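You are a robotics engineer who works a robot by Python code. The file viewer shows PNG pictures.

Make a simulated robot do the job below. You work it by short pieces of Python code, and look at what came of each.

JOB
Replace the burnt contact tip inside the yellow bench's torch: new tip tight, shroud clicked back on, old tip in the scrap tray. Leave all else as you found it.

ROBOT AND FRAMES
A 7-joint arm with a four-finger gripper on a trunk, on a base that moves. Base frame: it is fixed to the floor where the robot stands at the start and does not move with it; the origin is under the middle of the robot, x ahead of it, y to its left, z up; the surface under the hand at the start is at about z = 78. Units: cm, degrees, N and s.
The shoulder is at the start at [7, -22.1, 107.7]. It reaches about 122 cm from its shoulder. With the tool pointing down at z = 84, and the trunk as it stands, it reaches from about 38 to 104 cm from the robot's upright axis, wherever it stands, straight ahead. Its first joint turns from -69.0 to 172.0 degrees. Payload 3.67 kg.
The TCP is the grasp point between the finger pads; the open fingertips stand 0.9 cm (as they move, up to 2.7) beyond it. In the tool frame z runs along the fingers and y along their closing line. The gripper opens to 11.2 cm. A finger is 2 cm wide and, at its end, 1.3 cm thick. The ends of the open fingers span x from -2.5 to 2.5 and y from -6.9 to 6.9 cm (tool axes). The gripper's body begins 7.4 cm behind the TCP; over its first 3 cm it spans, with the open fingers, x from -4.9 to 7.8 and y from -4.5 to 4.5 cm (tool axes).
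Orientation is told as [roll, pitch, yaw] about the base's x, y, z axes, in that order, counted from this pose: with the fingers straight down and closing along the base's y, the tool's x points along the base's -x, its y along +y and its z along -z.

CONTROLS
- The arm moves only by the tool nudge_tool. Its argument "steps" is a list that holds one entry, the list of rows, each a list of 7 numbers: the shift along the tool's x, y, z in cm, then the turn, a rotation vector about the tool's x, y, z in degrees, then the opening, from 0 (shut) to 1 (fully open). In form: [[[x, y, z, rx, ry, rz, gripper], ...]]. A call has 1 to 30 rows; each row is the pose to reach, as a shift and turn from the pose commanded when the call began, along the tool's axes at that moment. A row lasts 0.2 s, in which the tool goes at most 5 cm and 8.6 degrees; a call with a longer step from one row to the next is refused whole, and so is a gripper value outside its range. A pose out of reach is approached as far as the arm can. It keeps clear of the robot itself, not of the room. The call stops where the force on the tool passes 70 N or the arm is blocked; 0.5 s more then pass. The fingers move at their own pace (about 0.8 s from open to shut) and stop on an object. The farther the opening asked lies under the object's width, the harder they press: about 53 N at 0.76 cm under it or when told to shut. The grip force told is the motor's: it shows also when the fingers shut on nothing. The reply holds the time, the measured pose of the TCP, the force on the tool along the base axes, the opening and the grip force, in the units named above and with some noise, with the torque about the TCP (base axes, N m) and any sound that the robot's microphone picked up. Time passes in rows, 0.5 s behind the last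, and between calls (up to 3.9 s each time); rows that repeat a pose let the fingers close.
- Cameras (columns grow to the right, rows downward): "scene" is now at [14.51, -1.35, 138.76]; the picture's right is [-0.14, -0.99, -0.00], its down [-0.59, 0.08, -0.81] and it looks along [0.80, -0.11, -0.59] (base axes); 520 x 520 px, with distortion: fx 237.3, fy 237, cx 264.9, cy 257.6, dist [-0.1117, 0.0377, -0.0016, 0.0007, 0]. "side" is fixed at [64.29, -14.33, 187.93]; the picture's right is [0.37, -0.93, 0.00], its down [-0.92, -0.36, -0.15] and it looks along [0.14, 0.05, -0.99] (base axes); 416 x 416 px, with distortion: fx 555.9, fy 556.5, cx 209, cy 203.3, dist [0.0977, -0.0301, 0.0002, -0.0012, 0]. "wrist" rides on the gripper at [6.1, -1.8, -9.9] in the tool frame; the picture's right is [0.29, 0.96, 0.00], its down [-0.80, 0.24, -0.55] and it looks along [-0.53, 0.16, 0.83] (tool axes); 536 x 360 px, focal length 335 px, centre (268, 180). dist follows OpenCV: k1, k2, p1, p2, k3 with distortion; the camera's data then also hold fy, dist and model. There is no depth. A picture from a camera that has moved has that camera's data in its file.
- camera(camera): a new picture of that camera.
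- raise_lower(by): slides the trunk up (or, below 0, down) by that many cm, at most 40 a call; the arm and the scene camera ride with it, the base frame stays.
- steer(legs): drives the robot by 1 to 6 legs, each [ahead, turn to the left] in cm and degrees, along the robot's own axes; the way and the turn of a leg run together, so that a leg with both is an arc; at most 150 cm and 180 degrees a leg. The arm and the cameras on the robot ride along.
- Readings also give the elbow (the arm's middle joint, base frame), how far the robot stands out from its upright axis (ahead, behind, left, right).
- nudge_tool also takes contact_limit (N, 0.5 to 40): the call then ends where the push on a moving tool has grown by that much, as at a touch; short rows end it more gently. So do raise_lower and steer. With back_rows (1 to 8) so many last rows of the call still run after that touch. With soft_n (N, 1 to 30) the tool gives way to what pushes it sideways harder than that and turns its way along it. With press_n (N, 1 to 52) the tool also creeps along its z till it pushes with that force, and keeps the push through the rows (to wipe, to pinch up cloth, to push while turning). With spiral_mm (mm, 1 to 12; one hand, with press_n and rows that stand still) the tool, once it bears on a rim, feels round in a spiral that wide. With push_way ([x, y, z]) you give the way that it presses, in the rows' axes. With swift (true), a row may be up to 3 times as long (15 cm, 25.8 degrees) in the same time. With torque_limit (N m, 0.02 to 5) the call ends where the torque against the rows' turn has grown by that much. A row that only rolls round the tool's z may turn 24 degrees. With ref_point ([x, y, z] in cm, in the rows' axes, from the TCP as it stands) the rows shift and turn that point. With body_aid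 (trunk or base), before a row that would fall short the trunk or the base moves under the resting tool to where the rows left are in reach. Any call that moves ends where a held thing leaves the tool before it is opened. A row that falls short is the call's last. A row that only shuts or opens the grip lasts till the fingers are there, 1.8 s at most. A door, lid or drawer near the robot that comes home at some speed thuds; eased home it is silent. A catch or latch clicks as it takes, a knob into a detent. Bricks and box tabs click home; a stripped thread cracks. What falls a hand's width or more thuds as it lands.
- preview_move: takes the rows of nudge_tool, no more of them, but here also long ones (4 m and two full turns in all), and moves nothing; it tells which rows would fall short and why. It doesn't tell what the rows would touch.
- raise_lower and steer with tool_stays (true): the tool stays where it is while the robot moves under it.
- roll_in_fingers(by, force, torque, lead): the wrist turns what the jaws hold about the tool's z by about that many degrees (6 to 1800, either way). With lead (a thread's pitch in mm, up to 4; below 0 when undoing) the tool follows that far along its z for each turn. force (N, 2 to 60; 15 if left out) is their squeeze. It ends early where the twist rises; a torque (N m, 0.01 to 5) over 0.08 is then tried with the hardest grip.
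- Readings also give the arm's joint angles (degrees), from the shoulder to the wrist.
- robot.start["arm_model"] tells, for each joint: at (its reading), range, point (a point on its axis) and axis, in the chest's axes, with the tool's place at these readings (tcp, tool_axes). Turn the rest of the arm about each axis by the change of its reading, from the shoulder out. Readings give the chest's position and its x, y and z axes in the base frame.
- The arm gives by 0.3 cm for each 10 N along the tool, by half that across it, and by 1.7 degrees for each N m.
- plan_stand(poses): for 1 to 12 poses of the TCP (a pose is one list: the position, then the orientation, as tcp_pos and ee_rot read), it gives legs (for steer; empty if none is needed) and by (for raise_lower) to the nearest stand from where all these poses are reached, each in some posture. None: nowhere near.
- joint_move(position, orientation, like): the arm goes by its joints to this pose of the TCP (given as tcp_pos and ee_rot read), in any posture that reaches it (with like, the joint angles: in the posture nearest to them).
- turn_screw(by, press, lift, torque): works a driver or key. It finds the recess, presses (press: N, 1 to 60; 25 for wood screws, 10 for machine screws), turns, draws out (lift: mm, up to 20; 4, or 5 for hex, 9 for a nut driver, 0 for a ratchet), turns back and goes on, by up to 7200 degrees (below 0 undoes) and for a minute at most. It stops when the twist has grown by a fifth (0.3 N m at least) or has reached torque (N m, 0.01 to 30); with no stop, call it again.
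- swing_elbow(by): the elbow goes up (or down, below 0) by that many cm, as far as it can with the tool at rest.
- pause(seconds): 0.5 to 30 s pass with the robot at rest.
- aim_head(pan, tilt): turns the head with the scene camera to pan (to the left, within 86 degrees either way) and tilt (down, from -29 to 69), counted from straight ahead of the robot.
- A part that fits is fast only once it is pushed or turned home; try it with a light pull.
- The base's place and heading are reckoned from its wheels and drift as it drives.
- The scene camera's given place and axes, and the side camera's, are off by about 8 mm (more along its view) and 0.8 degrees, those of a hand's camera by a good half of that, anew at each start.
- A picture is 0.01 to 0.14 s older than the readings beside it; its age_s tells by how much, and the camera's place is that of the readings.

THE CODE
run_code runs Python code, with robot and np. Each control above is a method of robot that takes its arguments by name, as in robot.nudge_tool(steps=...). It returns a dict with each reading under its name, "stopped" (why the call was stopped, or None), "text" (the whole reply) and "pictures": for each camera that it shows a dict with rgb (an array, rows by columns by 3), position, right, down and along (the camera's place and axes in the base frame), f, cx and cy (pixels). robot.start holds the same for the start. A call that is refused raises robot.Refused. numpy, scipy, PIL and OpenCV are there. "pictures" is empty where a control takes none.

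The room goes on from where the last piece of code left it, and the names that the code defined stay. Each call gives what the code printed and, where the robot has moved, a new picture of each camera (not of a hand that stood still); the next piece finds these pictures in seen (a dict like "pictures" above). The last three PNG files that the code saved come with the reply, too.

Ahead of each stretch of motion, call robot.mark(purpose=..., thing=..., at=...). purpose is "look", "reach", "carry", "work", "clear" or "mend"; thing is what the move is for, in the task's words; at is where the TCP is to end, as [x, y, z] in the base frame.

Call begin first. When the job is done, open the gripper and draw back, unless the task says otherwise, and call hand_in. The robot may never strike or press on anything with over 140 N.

Request:
begin()

```text
The code runs in /workdir/runs/start0.
time_s: 0.0
tcp_pos: [63.48, 4.63, 121.85]
ee_rot: [0.0, 0.0, -0.1]
contact_force: [-0.1, 1.0, -0.1]
moment: [0.0, 0.01, -0.01]
grip_width: 11.2
gripper_force: 0.0
joint angles: [167.3, -6.1, 24.6, 96.2, 0.2, -69.7, 25.2]
elbow: [21.5, -15.11, 157.32]
trunk travel left (down, up): [-52.5, 31.5]
robot x, y, heading: [-0.08, 0.16, 0.1]
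stands out: [69.6, 28.0, 30.0, 30.0]
chest position: [0.11, 0.02, 107.72]
chest axes: [[1.0, 0.0, -0.0001], [0.0, 1.0, 0.0001], [0.0001, -0.0001, 1.0]]
head pan, tilt: [-8.0, 36.3]
at 0 s; pictures: scene, wrist, side
```

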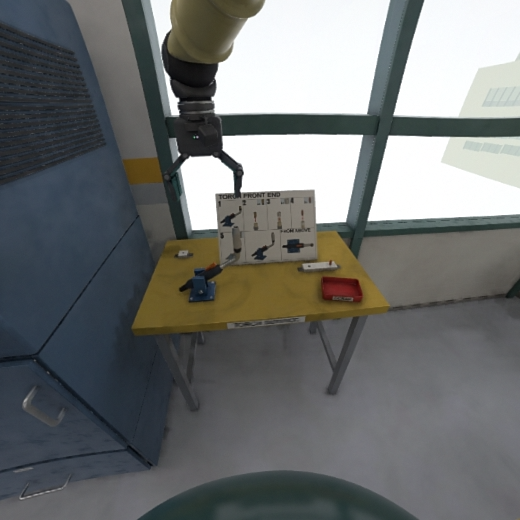

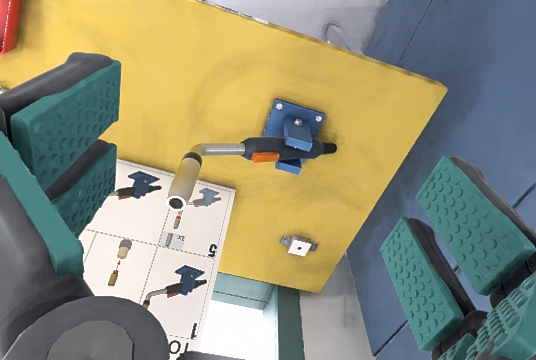

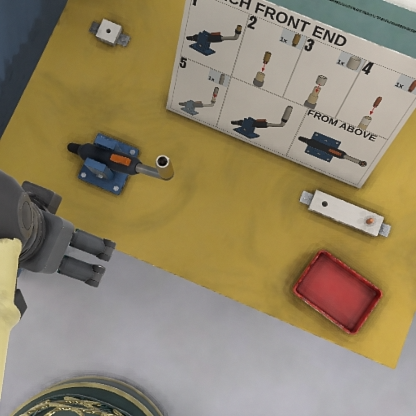

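```python
from PIL import Image
import cv2, json
print(robot.start.keys())
P=robot.start['pictures']
for k,v in P.items():
    print(k,{a:(b if a!='rgb' else b.shape) for a,b in v.items()})
print(robot.start['arm_model'])
def crop(p,box,s,name):
    im=Image.fromarray(p['rgb']).crop(box)
    im=im.resize((int(im.width*s),int(im.height*s)),Image.BICUBIC); im.save(name)
crop(P['side'],(150,0,416,200),4.5,'a.png')
crop(P['scene'],(150,170,400,340),5,'b.png')
crop(P['wrist'],(60,80,360,360),4,'c.png')
```

```text
dict_keys(['stopped', 'text', 'time_s', 'tcp_pos', 'ee_rot', 'contact_force', 'moment', 'grip_width', 'gripper_force', 'joint angles', 'elbow', 'trunk travel left (down, up)', 'robot x, y, heading', 'stands out', 'chest position', 'chest axes', 'head pan, tilt', 'pictures', 'arm_model'])
scene {'position': array([ 14.51,  -1.35, 138.76]), 'right': array([-1.391e-01, -9.903e-01, -1.000e-04]), 'down': array([-0.5857,  0.0824, -0.8063]), 'along': array([ 0.7985, -0.1121, -0.5915]), 'f': 237.3, 'cx': 264.9, 'cy': 257.6, 'fy': 237.0, 'dist': array([-0.1117,  0.0377, -0.0016,  0.0007,  0.    ]), 'model': 'radial', 'age_s': 0.018, 'rgb': (520, 520, 3)}
wrist {'position': array([ 57.36,   2.59, 131.76]), 'right': array([-2.877e-01,  9.577e-01,  6.000e-04]), 'down': array([0.7969, 0.2391, 0.5548]), 'along': array([ 0.5312,  0.1601, -0.832 ]), 'f': 335.1, 'cx': 268.0, 'cy': 180.0, 'age_s': 0.021, 'rgb': (360, 536, 3)}
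side {'position': array([ 64.29, -14.33, 187.93]), 'right': array([ 0.3676, -0.93  ,  0.    ]), 'down': array([-0.9196, -0.3635, -0.1487]), 'along': array([ 0.1383,  0.0547, -0.9889]), 'f': 555.9, 'cx': 209.0, 'cy': 203.3, 'fy': 556.5, 'dist': array([ 0.0977, -0.0301,  0.0002, -0.0012,  0.    ]), 'model': 'radial', 'age_s': 0.028, 'rgb': (416, 416, 3)}
{'at': [167.34, -6.07, 24.56, 96.24, 0.17, -69.74, 25.2], 'range': [[-66.0, 170.0], [-23.0, 147.0], [-147.0, 147.0], [2.0, 144.0], [-164.0, 164.0], [-115.0, 115.0], [-172.0, 172.0]], 'point': [[6.99, -13.6, 0.01], [6.99, -22.13, 0.01], [10.38, -20.48, 15.15], [21.52, -15.11, 49.58], [35.7, -8.43, 47.69], [63.41, 4.61, 36.39], [63.41, 4.61, 30.89]], 'axis': [[0.0, -1.0, 0.0001], [0.9757, 0.0, -0.2191], [0.2178, 0.1059, 0.9702], [-0.4267, 0.9044, -0.0029], [0.8489, 0.3994, -0.3462], [0.4258, -0.9048, 0.0002], [0.0002, -0.0002, -1.0]], 'slides': [False, False, False, False, False, False, False], 'tcp': [63.41, 4.6, 14.24], 'tool_axes': [[-1.0, 0.0, -0.0002], [0.0, 1.0, -0.0002], [0.0002, -0.0002, -1.0]]}
at 0 s; pictures: a.png, b.png, c.png
```

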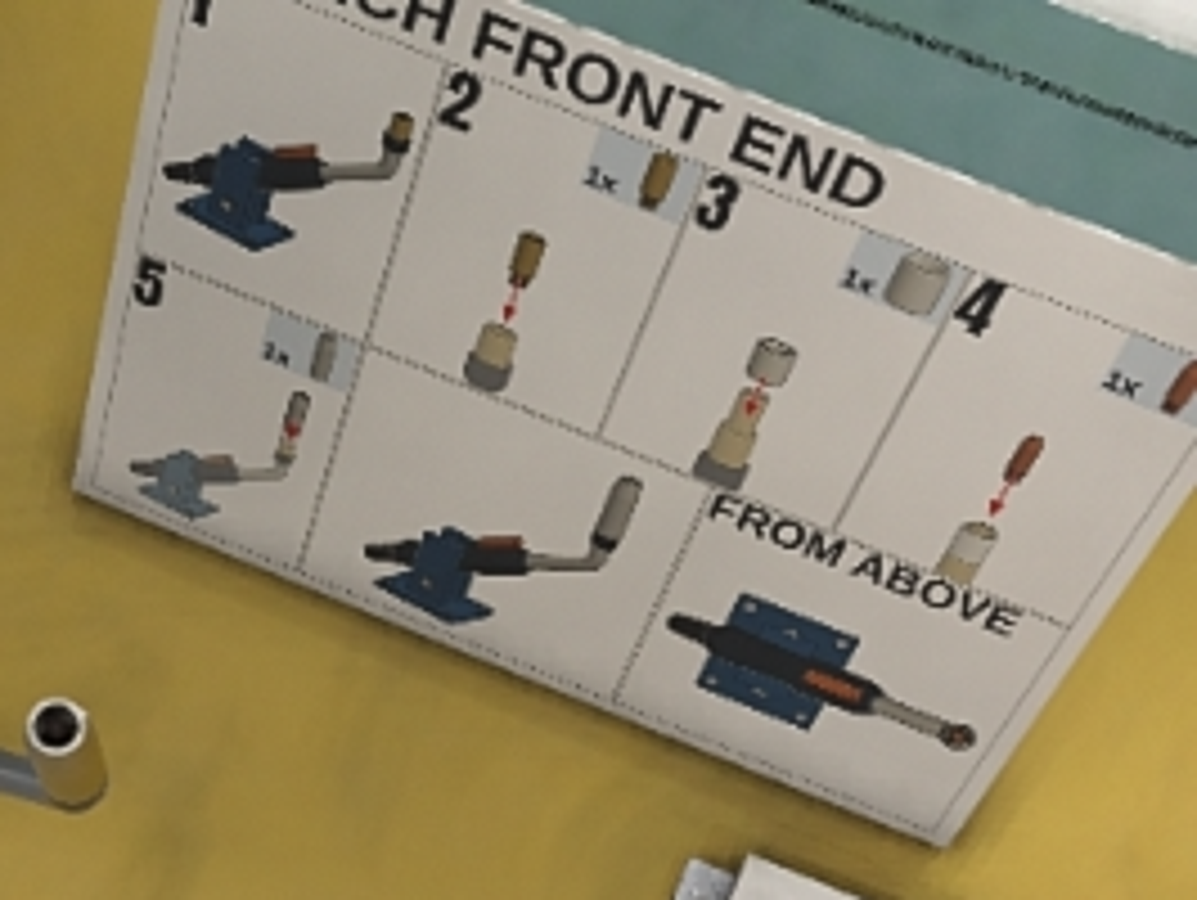

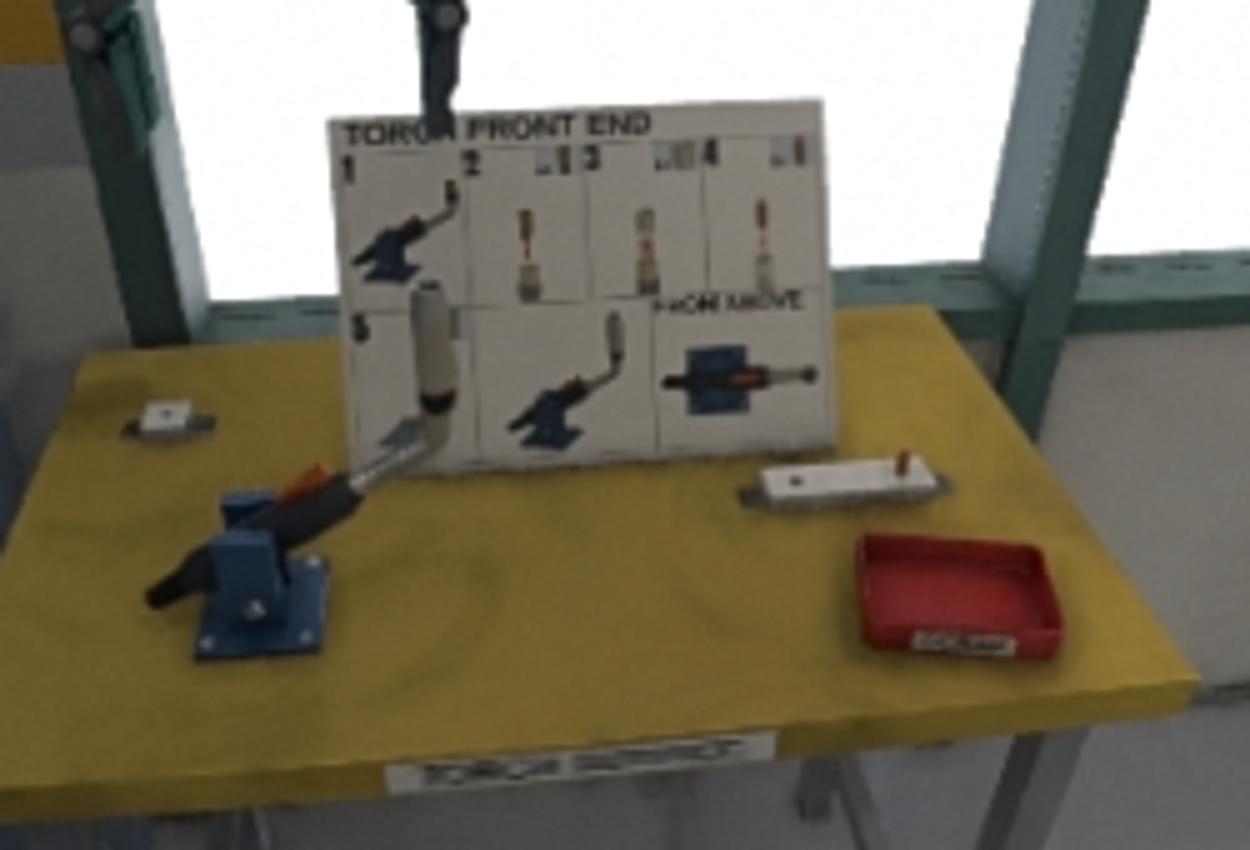

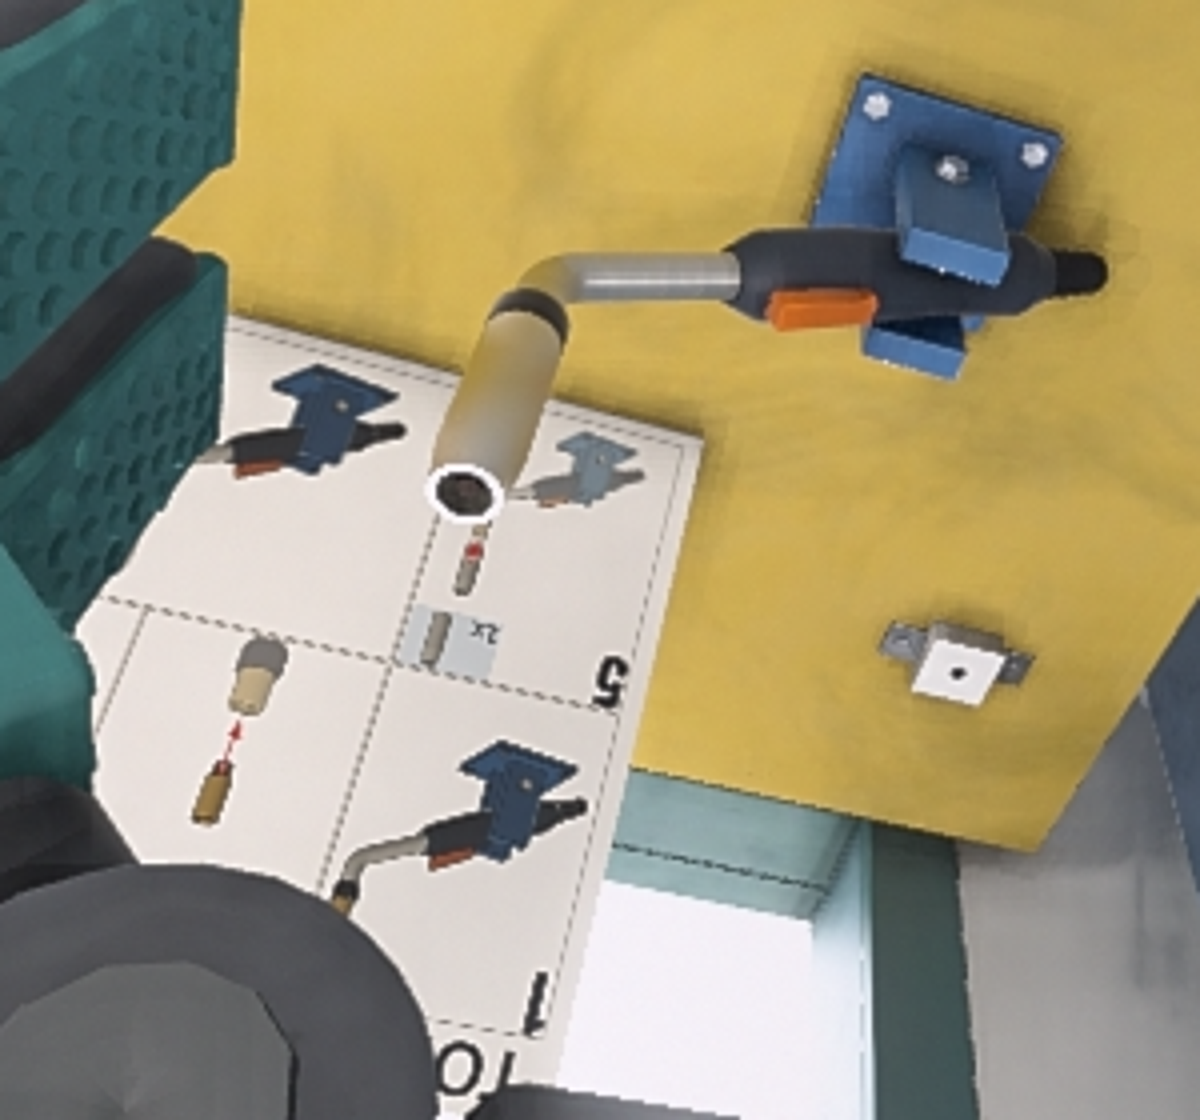

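```python
from scipy.spatial.transform import Rotation as Rot
def grab(cam,n=6):
    ims=[];p=None
    for i in range(n):
        p=robot.camera(camera=cam)['pictures'][cam]; ims.append(p['rgb'].astype(float))
    p=dict(p); p['rgb']=np.clip(np.mean(ims,0),0,255).astype(np.uint8); return p
def K(p): return np.array([[p['f'],0,p['cx']],[0,p.get('fy',p['f']),p['cy']],[0,0,1.]])
def ray(p,u,v):
    d=p.get('dist',np.zeros(5))
    x,y=cv2.undistortPoints(np.array([[[u,v]]],float),K(p),np.array(d,float))[0,0]
    r=x*np.array(p['right'])+y*np.array(p['down'])+np.array(p['along'])
    return np.array(p['position'],float),r/np.linalg.norm(r)
def proj(p,X):
    X=np.atleast_2d(X).astype(float)-p['position']
    c=np.stack([X@p['right'],X@p['down'],X@p['along']],1)
    uv,_=cv2.projectPoints(c,np.zeros(3),np.zeros(3),K(p),np.array(p.get('dist',np.zeros(5)),float))
    return uv[:,0]
def onz(p,u,v,z):
    o,r=ray(p,u,v); return o+r*(z-o[2])/r[2]
def tri(*obs):
    A=np.zeros((3,3));b=np.zeros(3);rs=[]
    for p,u,v in obs:
        o,r=ray(p,u,v);M=np.eye(3)-np.outer(r,r);A+=M;b+=M@o;rs.append((o,M))
    X=np.linalg.solve(A,b); return X,[round(float(np.linalg.norm(M@(X-o))),2) for o,M in rs]
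def crop(p,box,s,name,grid=0):
    im=Image.fromarray(p['rgb']).crop(box)
    im=im.resize((int(im.width*s),int(im.height*s)),Image.BICUBIC)
    if grid:
        from PIL import ImageDraw
        d=ImageDraw.Draw(im)
        for u in range((box[0]//grid+1)*grid,box[2],grid):
            x=(u-box[0]+.5)*s; d.line([(x,0),(x,12)],fill=(255,0,0)); d.text((x+2,12),str(u),fill=(255,0,0))
        for v in range((box[1]//grid+1)*grid,box[3],grid):
            y=(v-box[1]+.5)*s; d.line([(0,y),(12,y)],fill=(255,0,0)); d.text((14,y-4),str(v),fill=(255,0,0))
    im.save(name)
S0=grab('side');C0=grab('scene');W0=grab('wrist')
print(robot.camera(camera='side')['text'])
crop(S0,(280,170,416,350),6,'a.png',10)
crop(S0,(50,0,200,210),5,'b.png',10)
crop(C0,(170,210,260,310),10,'c.png',10)
```

```text
taken
at 0 s; pictures: a.png, b.png, c.png
```

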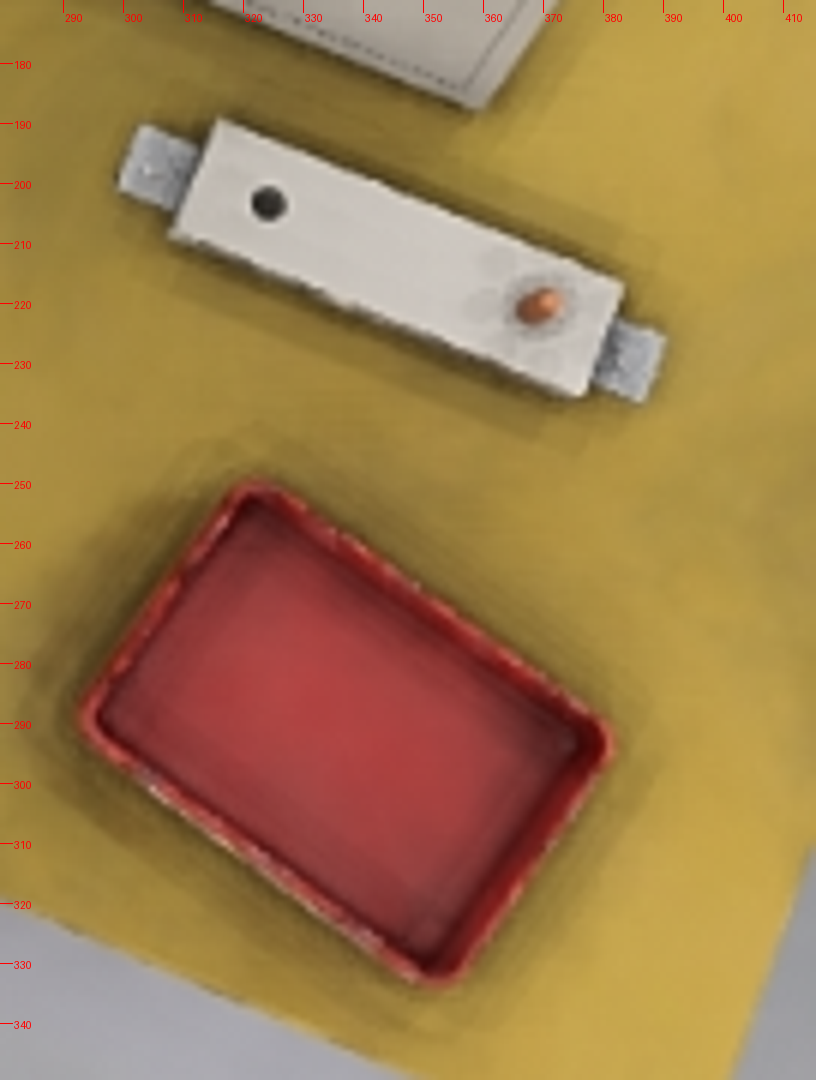

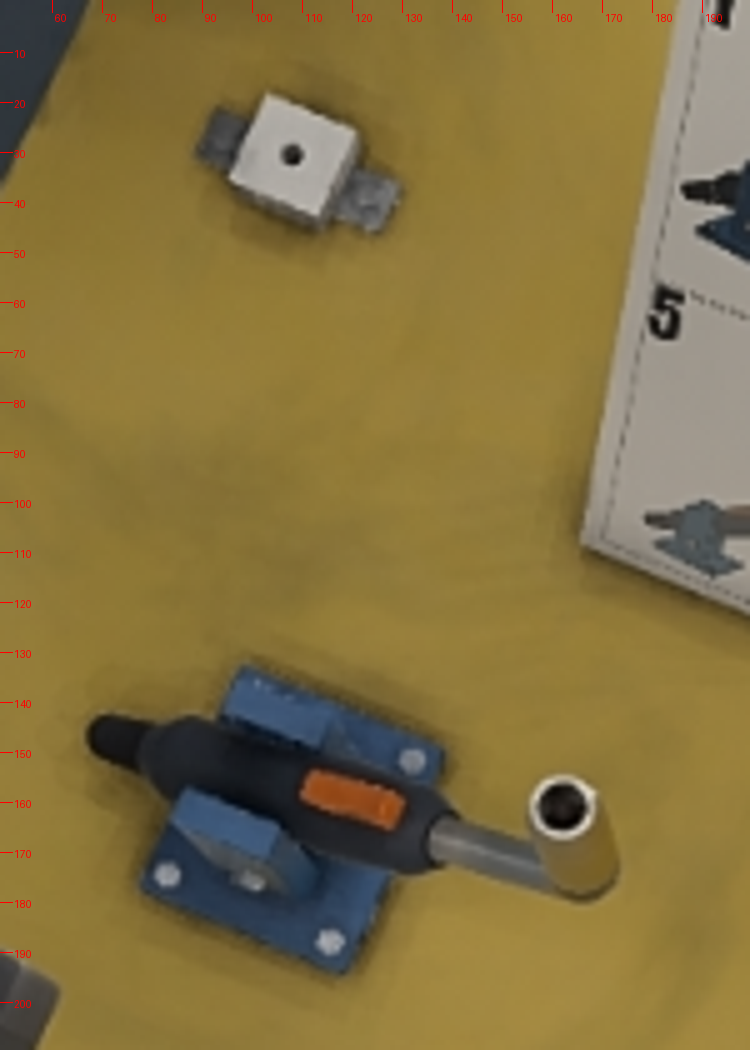

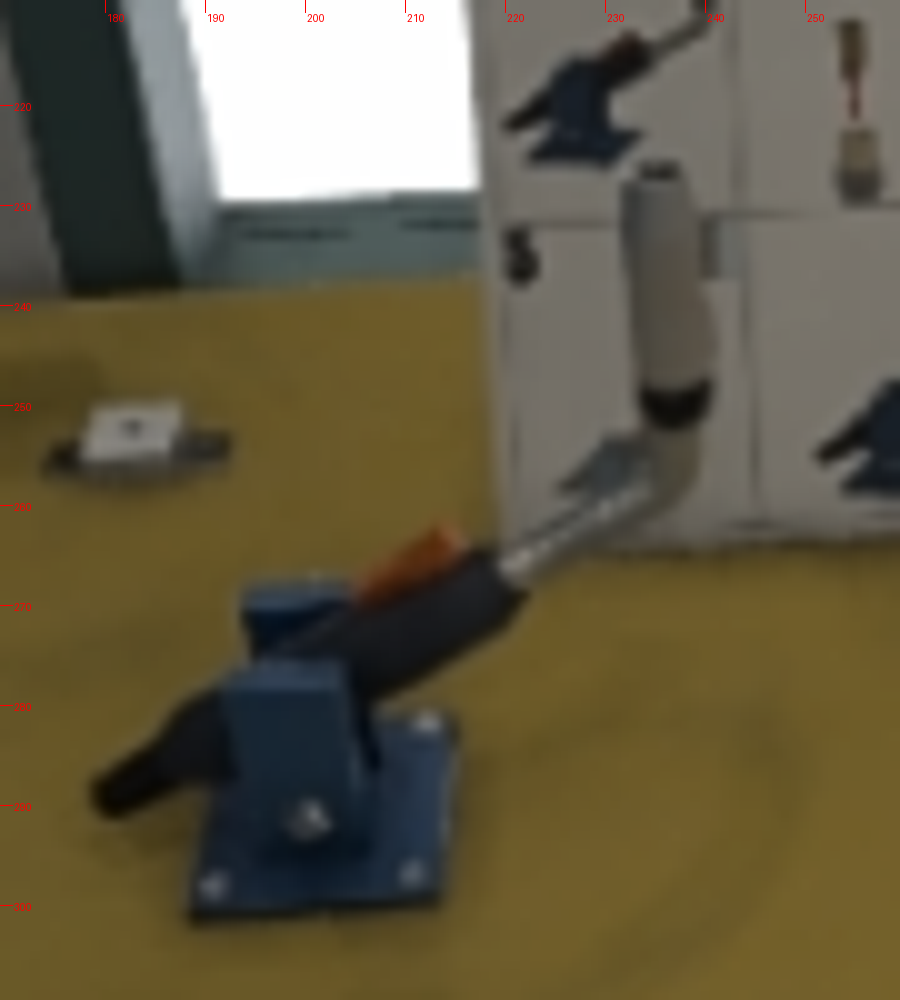

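```python
crop(W0,(150,130,230,220),11,'a.png',10)
crop(C0,(290,245,370,310),12,'b.png',10)
crop(W0,(240,85,350,270),5.5,'c.png',10)
top=tri((S0,161.7,160.6),(C0,235.2,226.4),(W0,175.9,202.6)); print(top)
print(tri((S0,161.7,160.6),(W0,175.9,202.6)),tri((C0,235.2,226.4),(W0,175.9,202.6)),tri((S0,161.7,160.6),(C0,235.2,226.4)))
print('small block hole',tri((S0,108,30.4),(C0,182.9,252),(W0,299,247.7)))
print('bolts',tri((S0,82.8,174.4),(C0,190.8,298),(W0,318.2,118)),tri((S0,115.4,187.8),(C0,210.8,296.8),(W0,278.7,106)))
print('hole',tri((S0,324.2,203.3),(C0,308.8,265.8)))
print('tip top',tri((S0,370.3,219.8),(C0,330.3,260.5)))
```

```text
(array([ 79.88148222,  -0.69867695, 103.7778204 ]), [0.41, 0.71, 0.71])
(array([ 79.38594226,  -0.48307424, 105.2653428 ]), [0.2, 0.2]) (array([ 82.48306211,  -0.96992155, 101.78245752]), [0.28, 0.28]) (array([ 79.56079977,  -0.82153189, 103.54140309]), [0.43, 0.43])
small block hole (array([105.45548222,  23.8561271 ,  78.91434487]), [0.35, 0.83, 0.67])
bolts (array([76.17049315, 17.07438841, 78.37184188]), [0.46, 0.58, 0.67]) (array([76.10327694, 10.03651773, 78.1449824 ]), [0.5, 0.6, 0.7])
hole (array([ 87.97893849, -29.7558565 ,  78.29387983]), [0.2, 0.2])
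tip top (array([ 87.78659853, -38.77221186,  80.21233451]), [0.16, 0.16])
at 0 s; pictures: a.png, b.png, c.png
```

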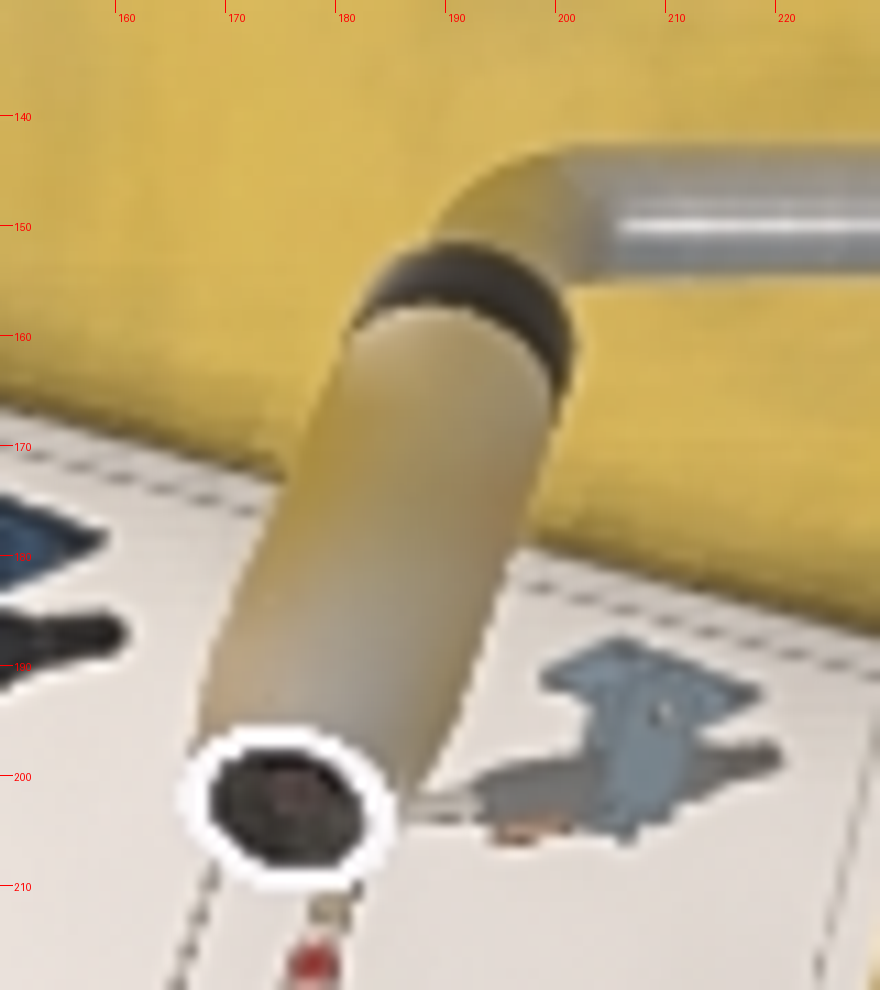

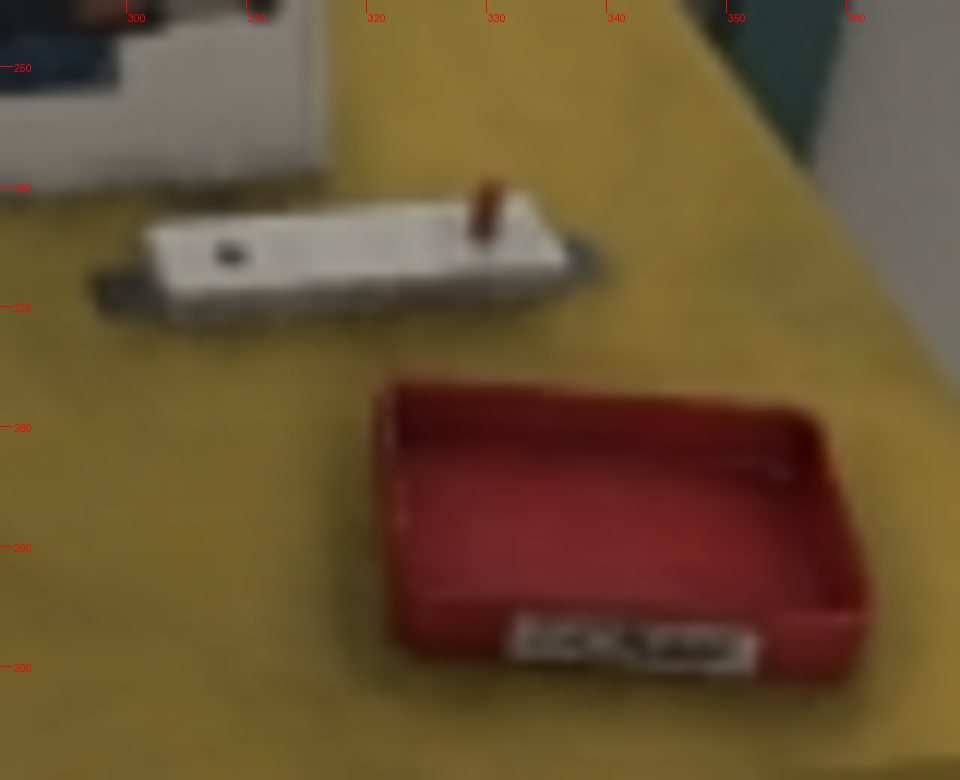

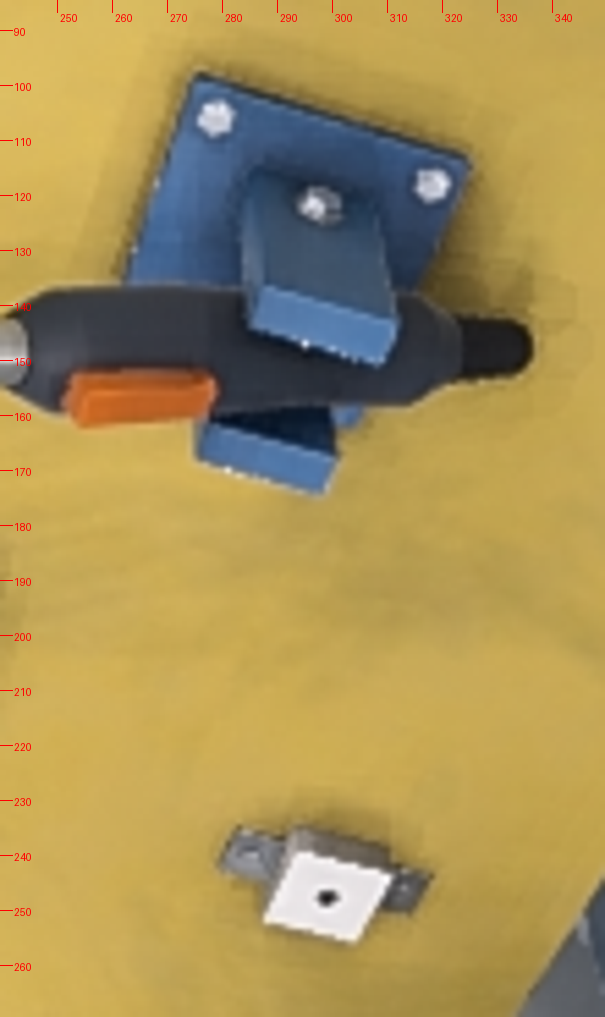

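```python
crop(W0,(0,0,536,360),2.5,'a.png',20)
crop(C0,(150,90,260,210),8,'b.png',10)
crop(S0,(0,165,130,305),7,'c.png',10)
print('card BL',tri((S0,166,108.5),(C0,219.3,265),(W0,236,189.5)))
print('card BR',tri((S0,359,187),(C0,317,259.5)))
for uv in [(216,193.5),(314,190)]:
    o,r=ray(C0,*uv); print([np.round(o+r*(x-o[0])/r[0],1) for x in (95,100,105,110)])
print('shroud bottom',tri((S0,166.2,171.5),(C0,237,248.3),(W0,190.3,165)))
print('tray',[onz(S0,*uv,80).round(1) for uv in [(322,250),(381,292),(353,333),(293,289)]])
```

```text
card BL (array([95.07559812,  7.18080456, 77.6575357 ]), [0.32, 0.55, 0.76])
card BR (array([ 94.05532455, -35.44435974,  76.46160042]), [0.28, 0.28])
[array([ 95. ,   4.5, 108.5]), array([100. ,   4.9, 106.7]), array([105. ,   5.2, 104.8]), array([110. ,   5.6, 102.9])]
[array([ 95. , -30.8, 108. ]), array([100. , -32.6, 106.1]), array([105. , -34.5, 104.2]), array([110. , -36.3, 102.2])]
shroud bottom (array([80.06475518, -0.72218674, 95.56924197]), [0.52, 0.73, 0.91])
tray [array([ 78.9, -32. ,  80. ]), array([ 75.6, -45. ,  80. ]), array([ 66.5, -42.6,  80. ]), array([ 69.9, -29.4,  80. ])]
at 0 s; pictures: a.png, b.png, c.png
```

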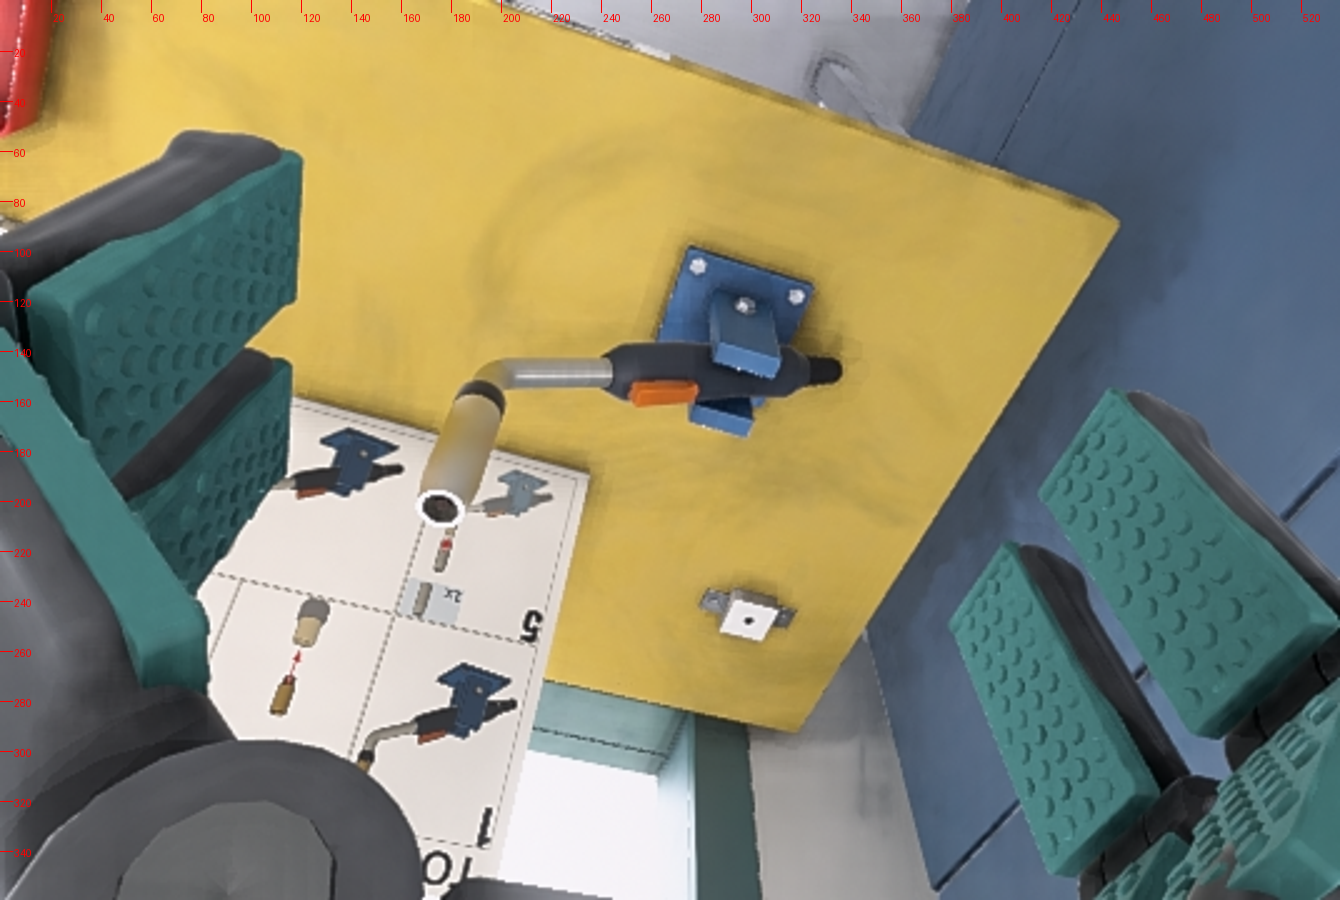

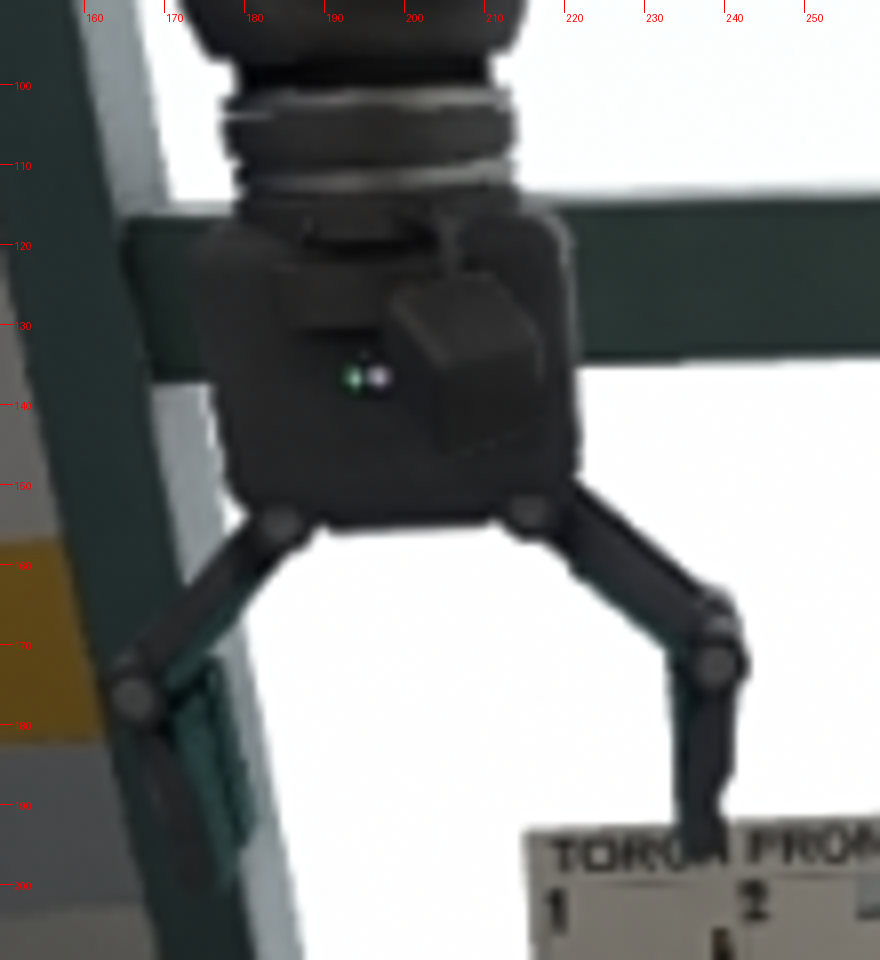

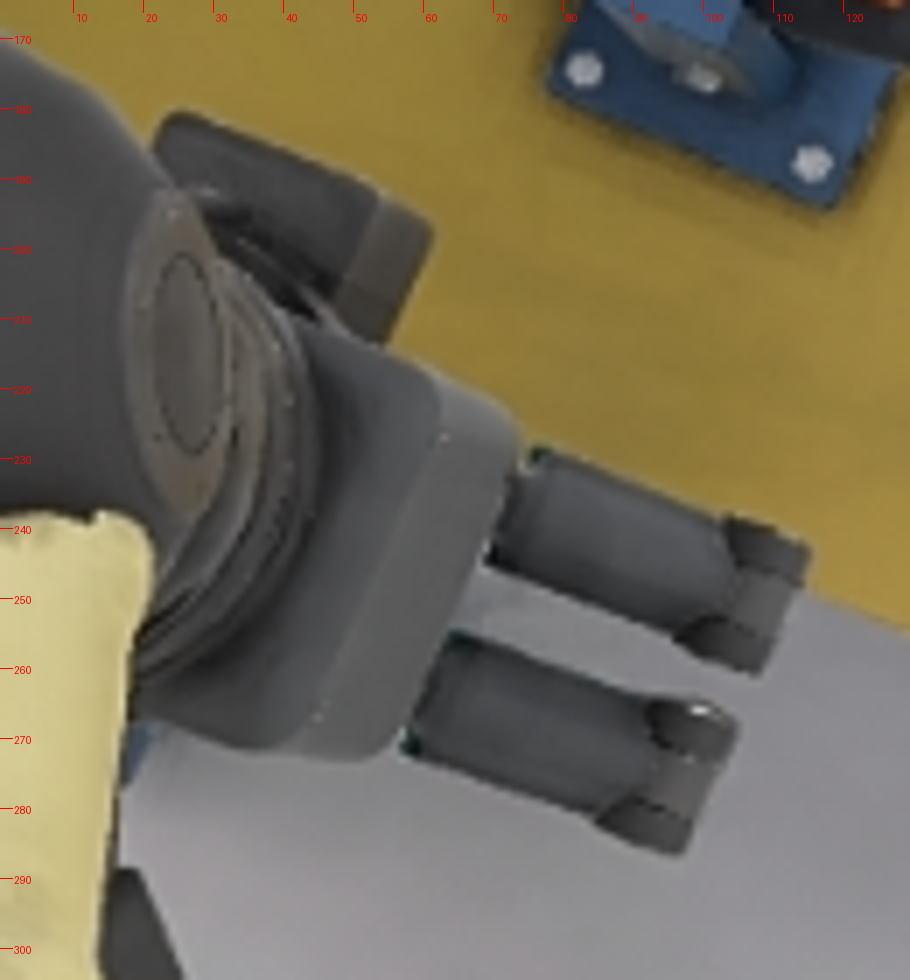

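```python
R0=np.diag([-1.,1,-1])
def Rof(e): return Rot.from_euler('xyz',e,degrees=True).as_matrix()@R0
st=robot.start
Rs=Rof(st['ee_rot']); ps=np.array(st['tcp_pos'])
WT=dict(W0)
WT['position']=Rs.T@(W0['position']-ps)
for k in ('right','down','along'): WT[k]=Rs.T@W0[k]
print({k:WT[k] for k in ('position','right','down','along')})
def ony(p,u,v,y):
    o,r=ray(p,u,v); return o+r*(y-o[1])/r[1]
for uv in [(444,155),(415,196),(402,216),(379,249),(483,294),(421,349),(462,320)]: print(uv,ony(WT,*uv,5.6).round(2))
for uv in [(120,62),(118,120),(116,145),(116,190)]: print(uv,ony(WT,*uv,-5.6).round(2))
S1=grab('side',16)
crop(S1,(355,207,383,235),30,'a.png',5)
crop(S1,(148,146,180,186),22,'b.png',5)
crop(S1,(240,20,416,130),7,'c.png',10)
```

```text
{'position': array([ 6.11643021, -2.0506783 , -9.91      ]), 'right': array([ 2.89371063e-01,  9.57196410e-01, -6.00000000e-04]), 'down': array([-0.79648148,  0.24049049, -0.5548    ]), 'along': array([-0.53091976,  0.16102687,  0.832     ])}
(444, 155) [2.33 5.6  0.43]
(415, 196) [0.41 5.6  0.49]
(402, 216) [-0.61  5.6   0.46]
(379, 249) [-2.57  5.6   0.5 ]
(483, 294) [ 0.62  5.6  -4.17]
(421, 349) [-2.4   5.6  -4.04]
(462, 320) [-0.41  5.6  -4.28]
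(120, 62) [ 2.24 -5.6   0.62]
(118, 120) [ 0.2  -5.6   0.74]
(116, 145) [-0.77 -5.6   0.68]
(116, 190) [-3.04 -5.6   0.98]
at 0 s; pictures: a.png, b.png, c.png
```

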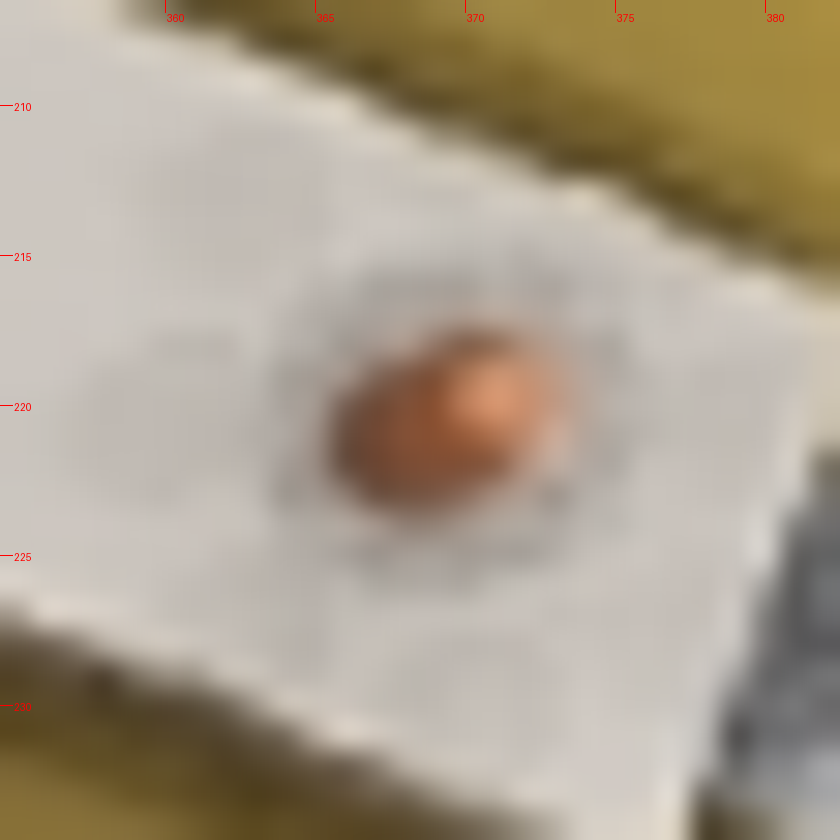

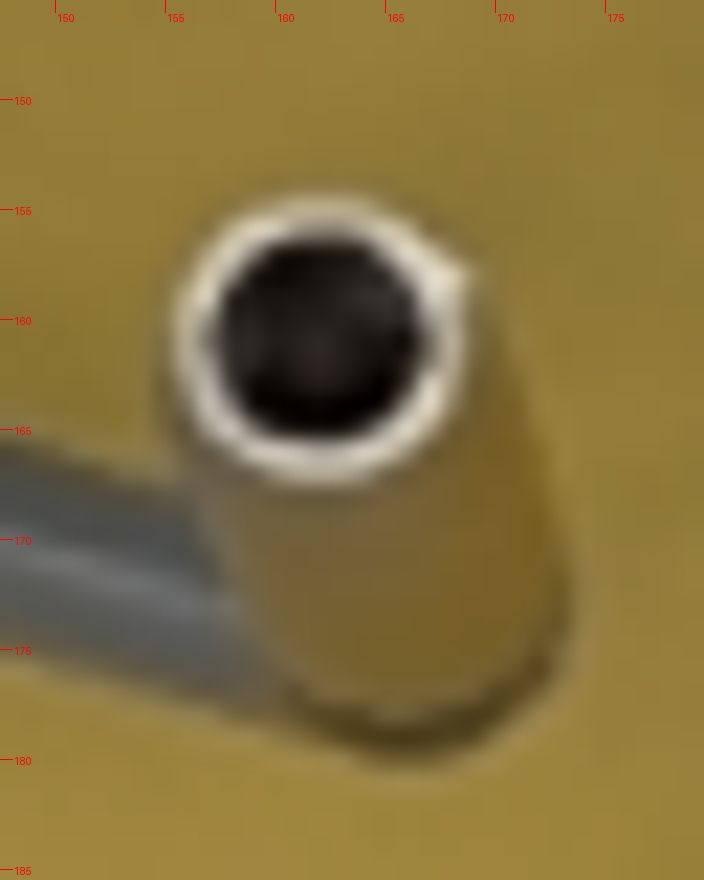

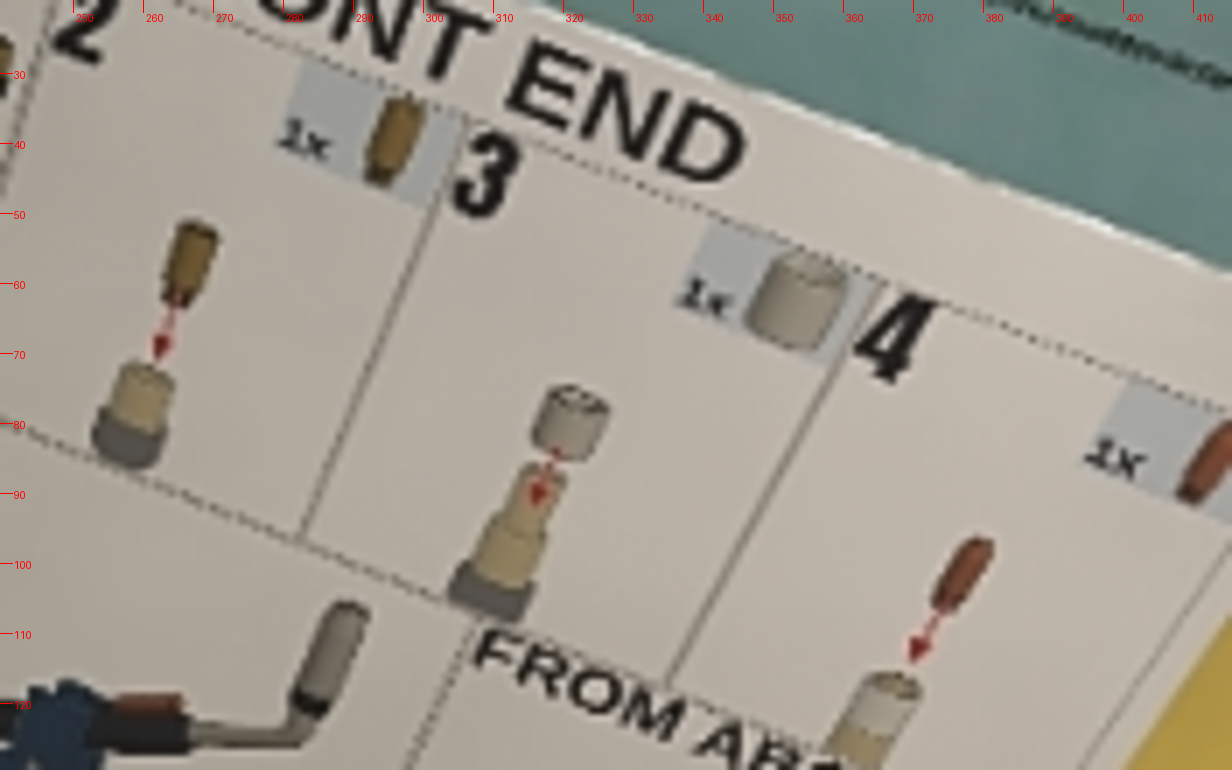

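```python
cmd={'p':ps.copy(),'R':Rs.copy(),'g':1.0}
LOG=[]
def sync(r):
    cmd['p']=np.array(r['tcp_pos'],float); cmd['R']=Rof(r['ee_rot'])
def row(p,R,g):
    return [*map(float,cmd['R'].T@(np.array(p,float)-cmd['p'])),*map(float,Rot.from_matrix(cmd['R'].T@R).as_rotvec(degrees=True)),float(g)]
def path(pts,R=None,g=None,step=3.5,rstep=7,nmin=2,smooth=True):
    R=cmd['R'] if R is None else R; g=cmd['g'] if g is None else g
    pts=np.array([cmd['p']]+[np.array(q,float) for q in pts])
    if smooth and len(pts)>2:
        for _ in range(3):
            q=[pts[0]]
            for i,(a,b) in enumerate(zip(pts[:-1],pts[1:])):
                L=np.linalg.norm(b-a); c=min(.25,3.0/max(L,1e-6))
                if i>0:q.append(a+(b-a)*c)
                if i<len(pts)-2:q.append(b-(b-a)*c)
            q.append(pts[-1]); pts=np.array(q)
    s=np.r_[0,np.cumsum(np.linalg.norm(np.diff(pts,axis=0),axis=1))]
    rv=Rot.from_matrix(cmd['R'].T@R).as_rotvec()
    n=int(max(nmin,np.ceil(1.3*s[-1]/step),np.ceil(1.3*np.degrees(np.linalg.norm(rv))/rstep)))
    w=np.minimum(1,np.minimum(np.arange(n)+.7,n-np.arange(n)-.5)/max(1,n*.22)); t=np.cumsum(w)/w.sum()
    rows=[]
    for a in t:
        p=[np.interp(a*s[-1],s,pts[:,k]) for k in range(3)] if s[-1]>0 else pts[0]
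        rows.append(row(p,cmd['R']@Rot.from_rotvec(rv*a).as_matrix(),cmd['g']+(g-cmd['g'])*a))
    return rows,pts[-1],R,g
def show(r):
    print(r['text'])
def go(pts,R=None,g=None,step=3.5,rstep=7,nmin=2,hold=0,**kw):
    rows,p,R,g=path(pts,R,g,step,rstep,nmin)
    rows+= [rows[-1]]*hold
    r=robot.nudge_tool(steps=[rows],**kw); LOG.append(r)
    if r['stopped'] or 'press_n' in kw or 'soft_n' in kw: sync(r)
    else: cmd['p']=np.array(p);cmd['R']=R
    cmd['g']=g; show(r); return r
print([robot.camera(camera='wrist')['pictures']['wrist']['position'] for i in range(3)])
T=[79.9,-0.6,110]
print(robot.preview_move(steps=[path([T],R0,.5)[0]])['text'])
robot.mark(purpose='reach',thing='shroud',at=T)
r=go([T],R0,.5)
W1=grab('wrist');S2=grab('side');C1=grab('scene')
crop(W1,(0,0,536,360),2.5,'a.png',20)
crop(C1,(195,150,285,270),8,'b.png',10)
print(W1['position'])
```

```text
[array([ 57.36,   2.59, 131.76]), array([ 57.36,   2.59, 131.76]), array([ 57.36,   2.59, 131.76])]
every row is in reach
time_s: 2.5
tcp_pos: [80.06, -0.63, 110.09]
ee_rot: [0.0, 0.1, -0.1]
contact_force: [0.0, 0.3, 0.1]
moment: [-0.04, 0.0, 0.01]
grip_width: 5.58
gripper_force: 0.3
joint angles: [147.7, -6.2, 17.0, 82.8, -4.3, -64.8, 19.5]
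elbow: [37.52, -15.54, 149.26]
joints allow a turn about the tool's z of: [40.0, -230.0]
trunk travel left (down, up): [-52.5, 31.5]
robot x, y, heading: [-0.08, 0.16, 0.1]
stands out: [86.1, 28.0, 30.0, 30.0]
chest position: [0.13, 0.02, 107.72]
chest axes: [[1.0, 0.0, -0.0003], [0.0, 1.0, 0.0001], [0.0003, -0.0001, 1.0]]
head pan, tilt: [-8.0, 36.3]
[ 73.84  -2.54 119.97]
at 2 s; pictures: scene, wrist, side, a.png, b.png
```

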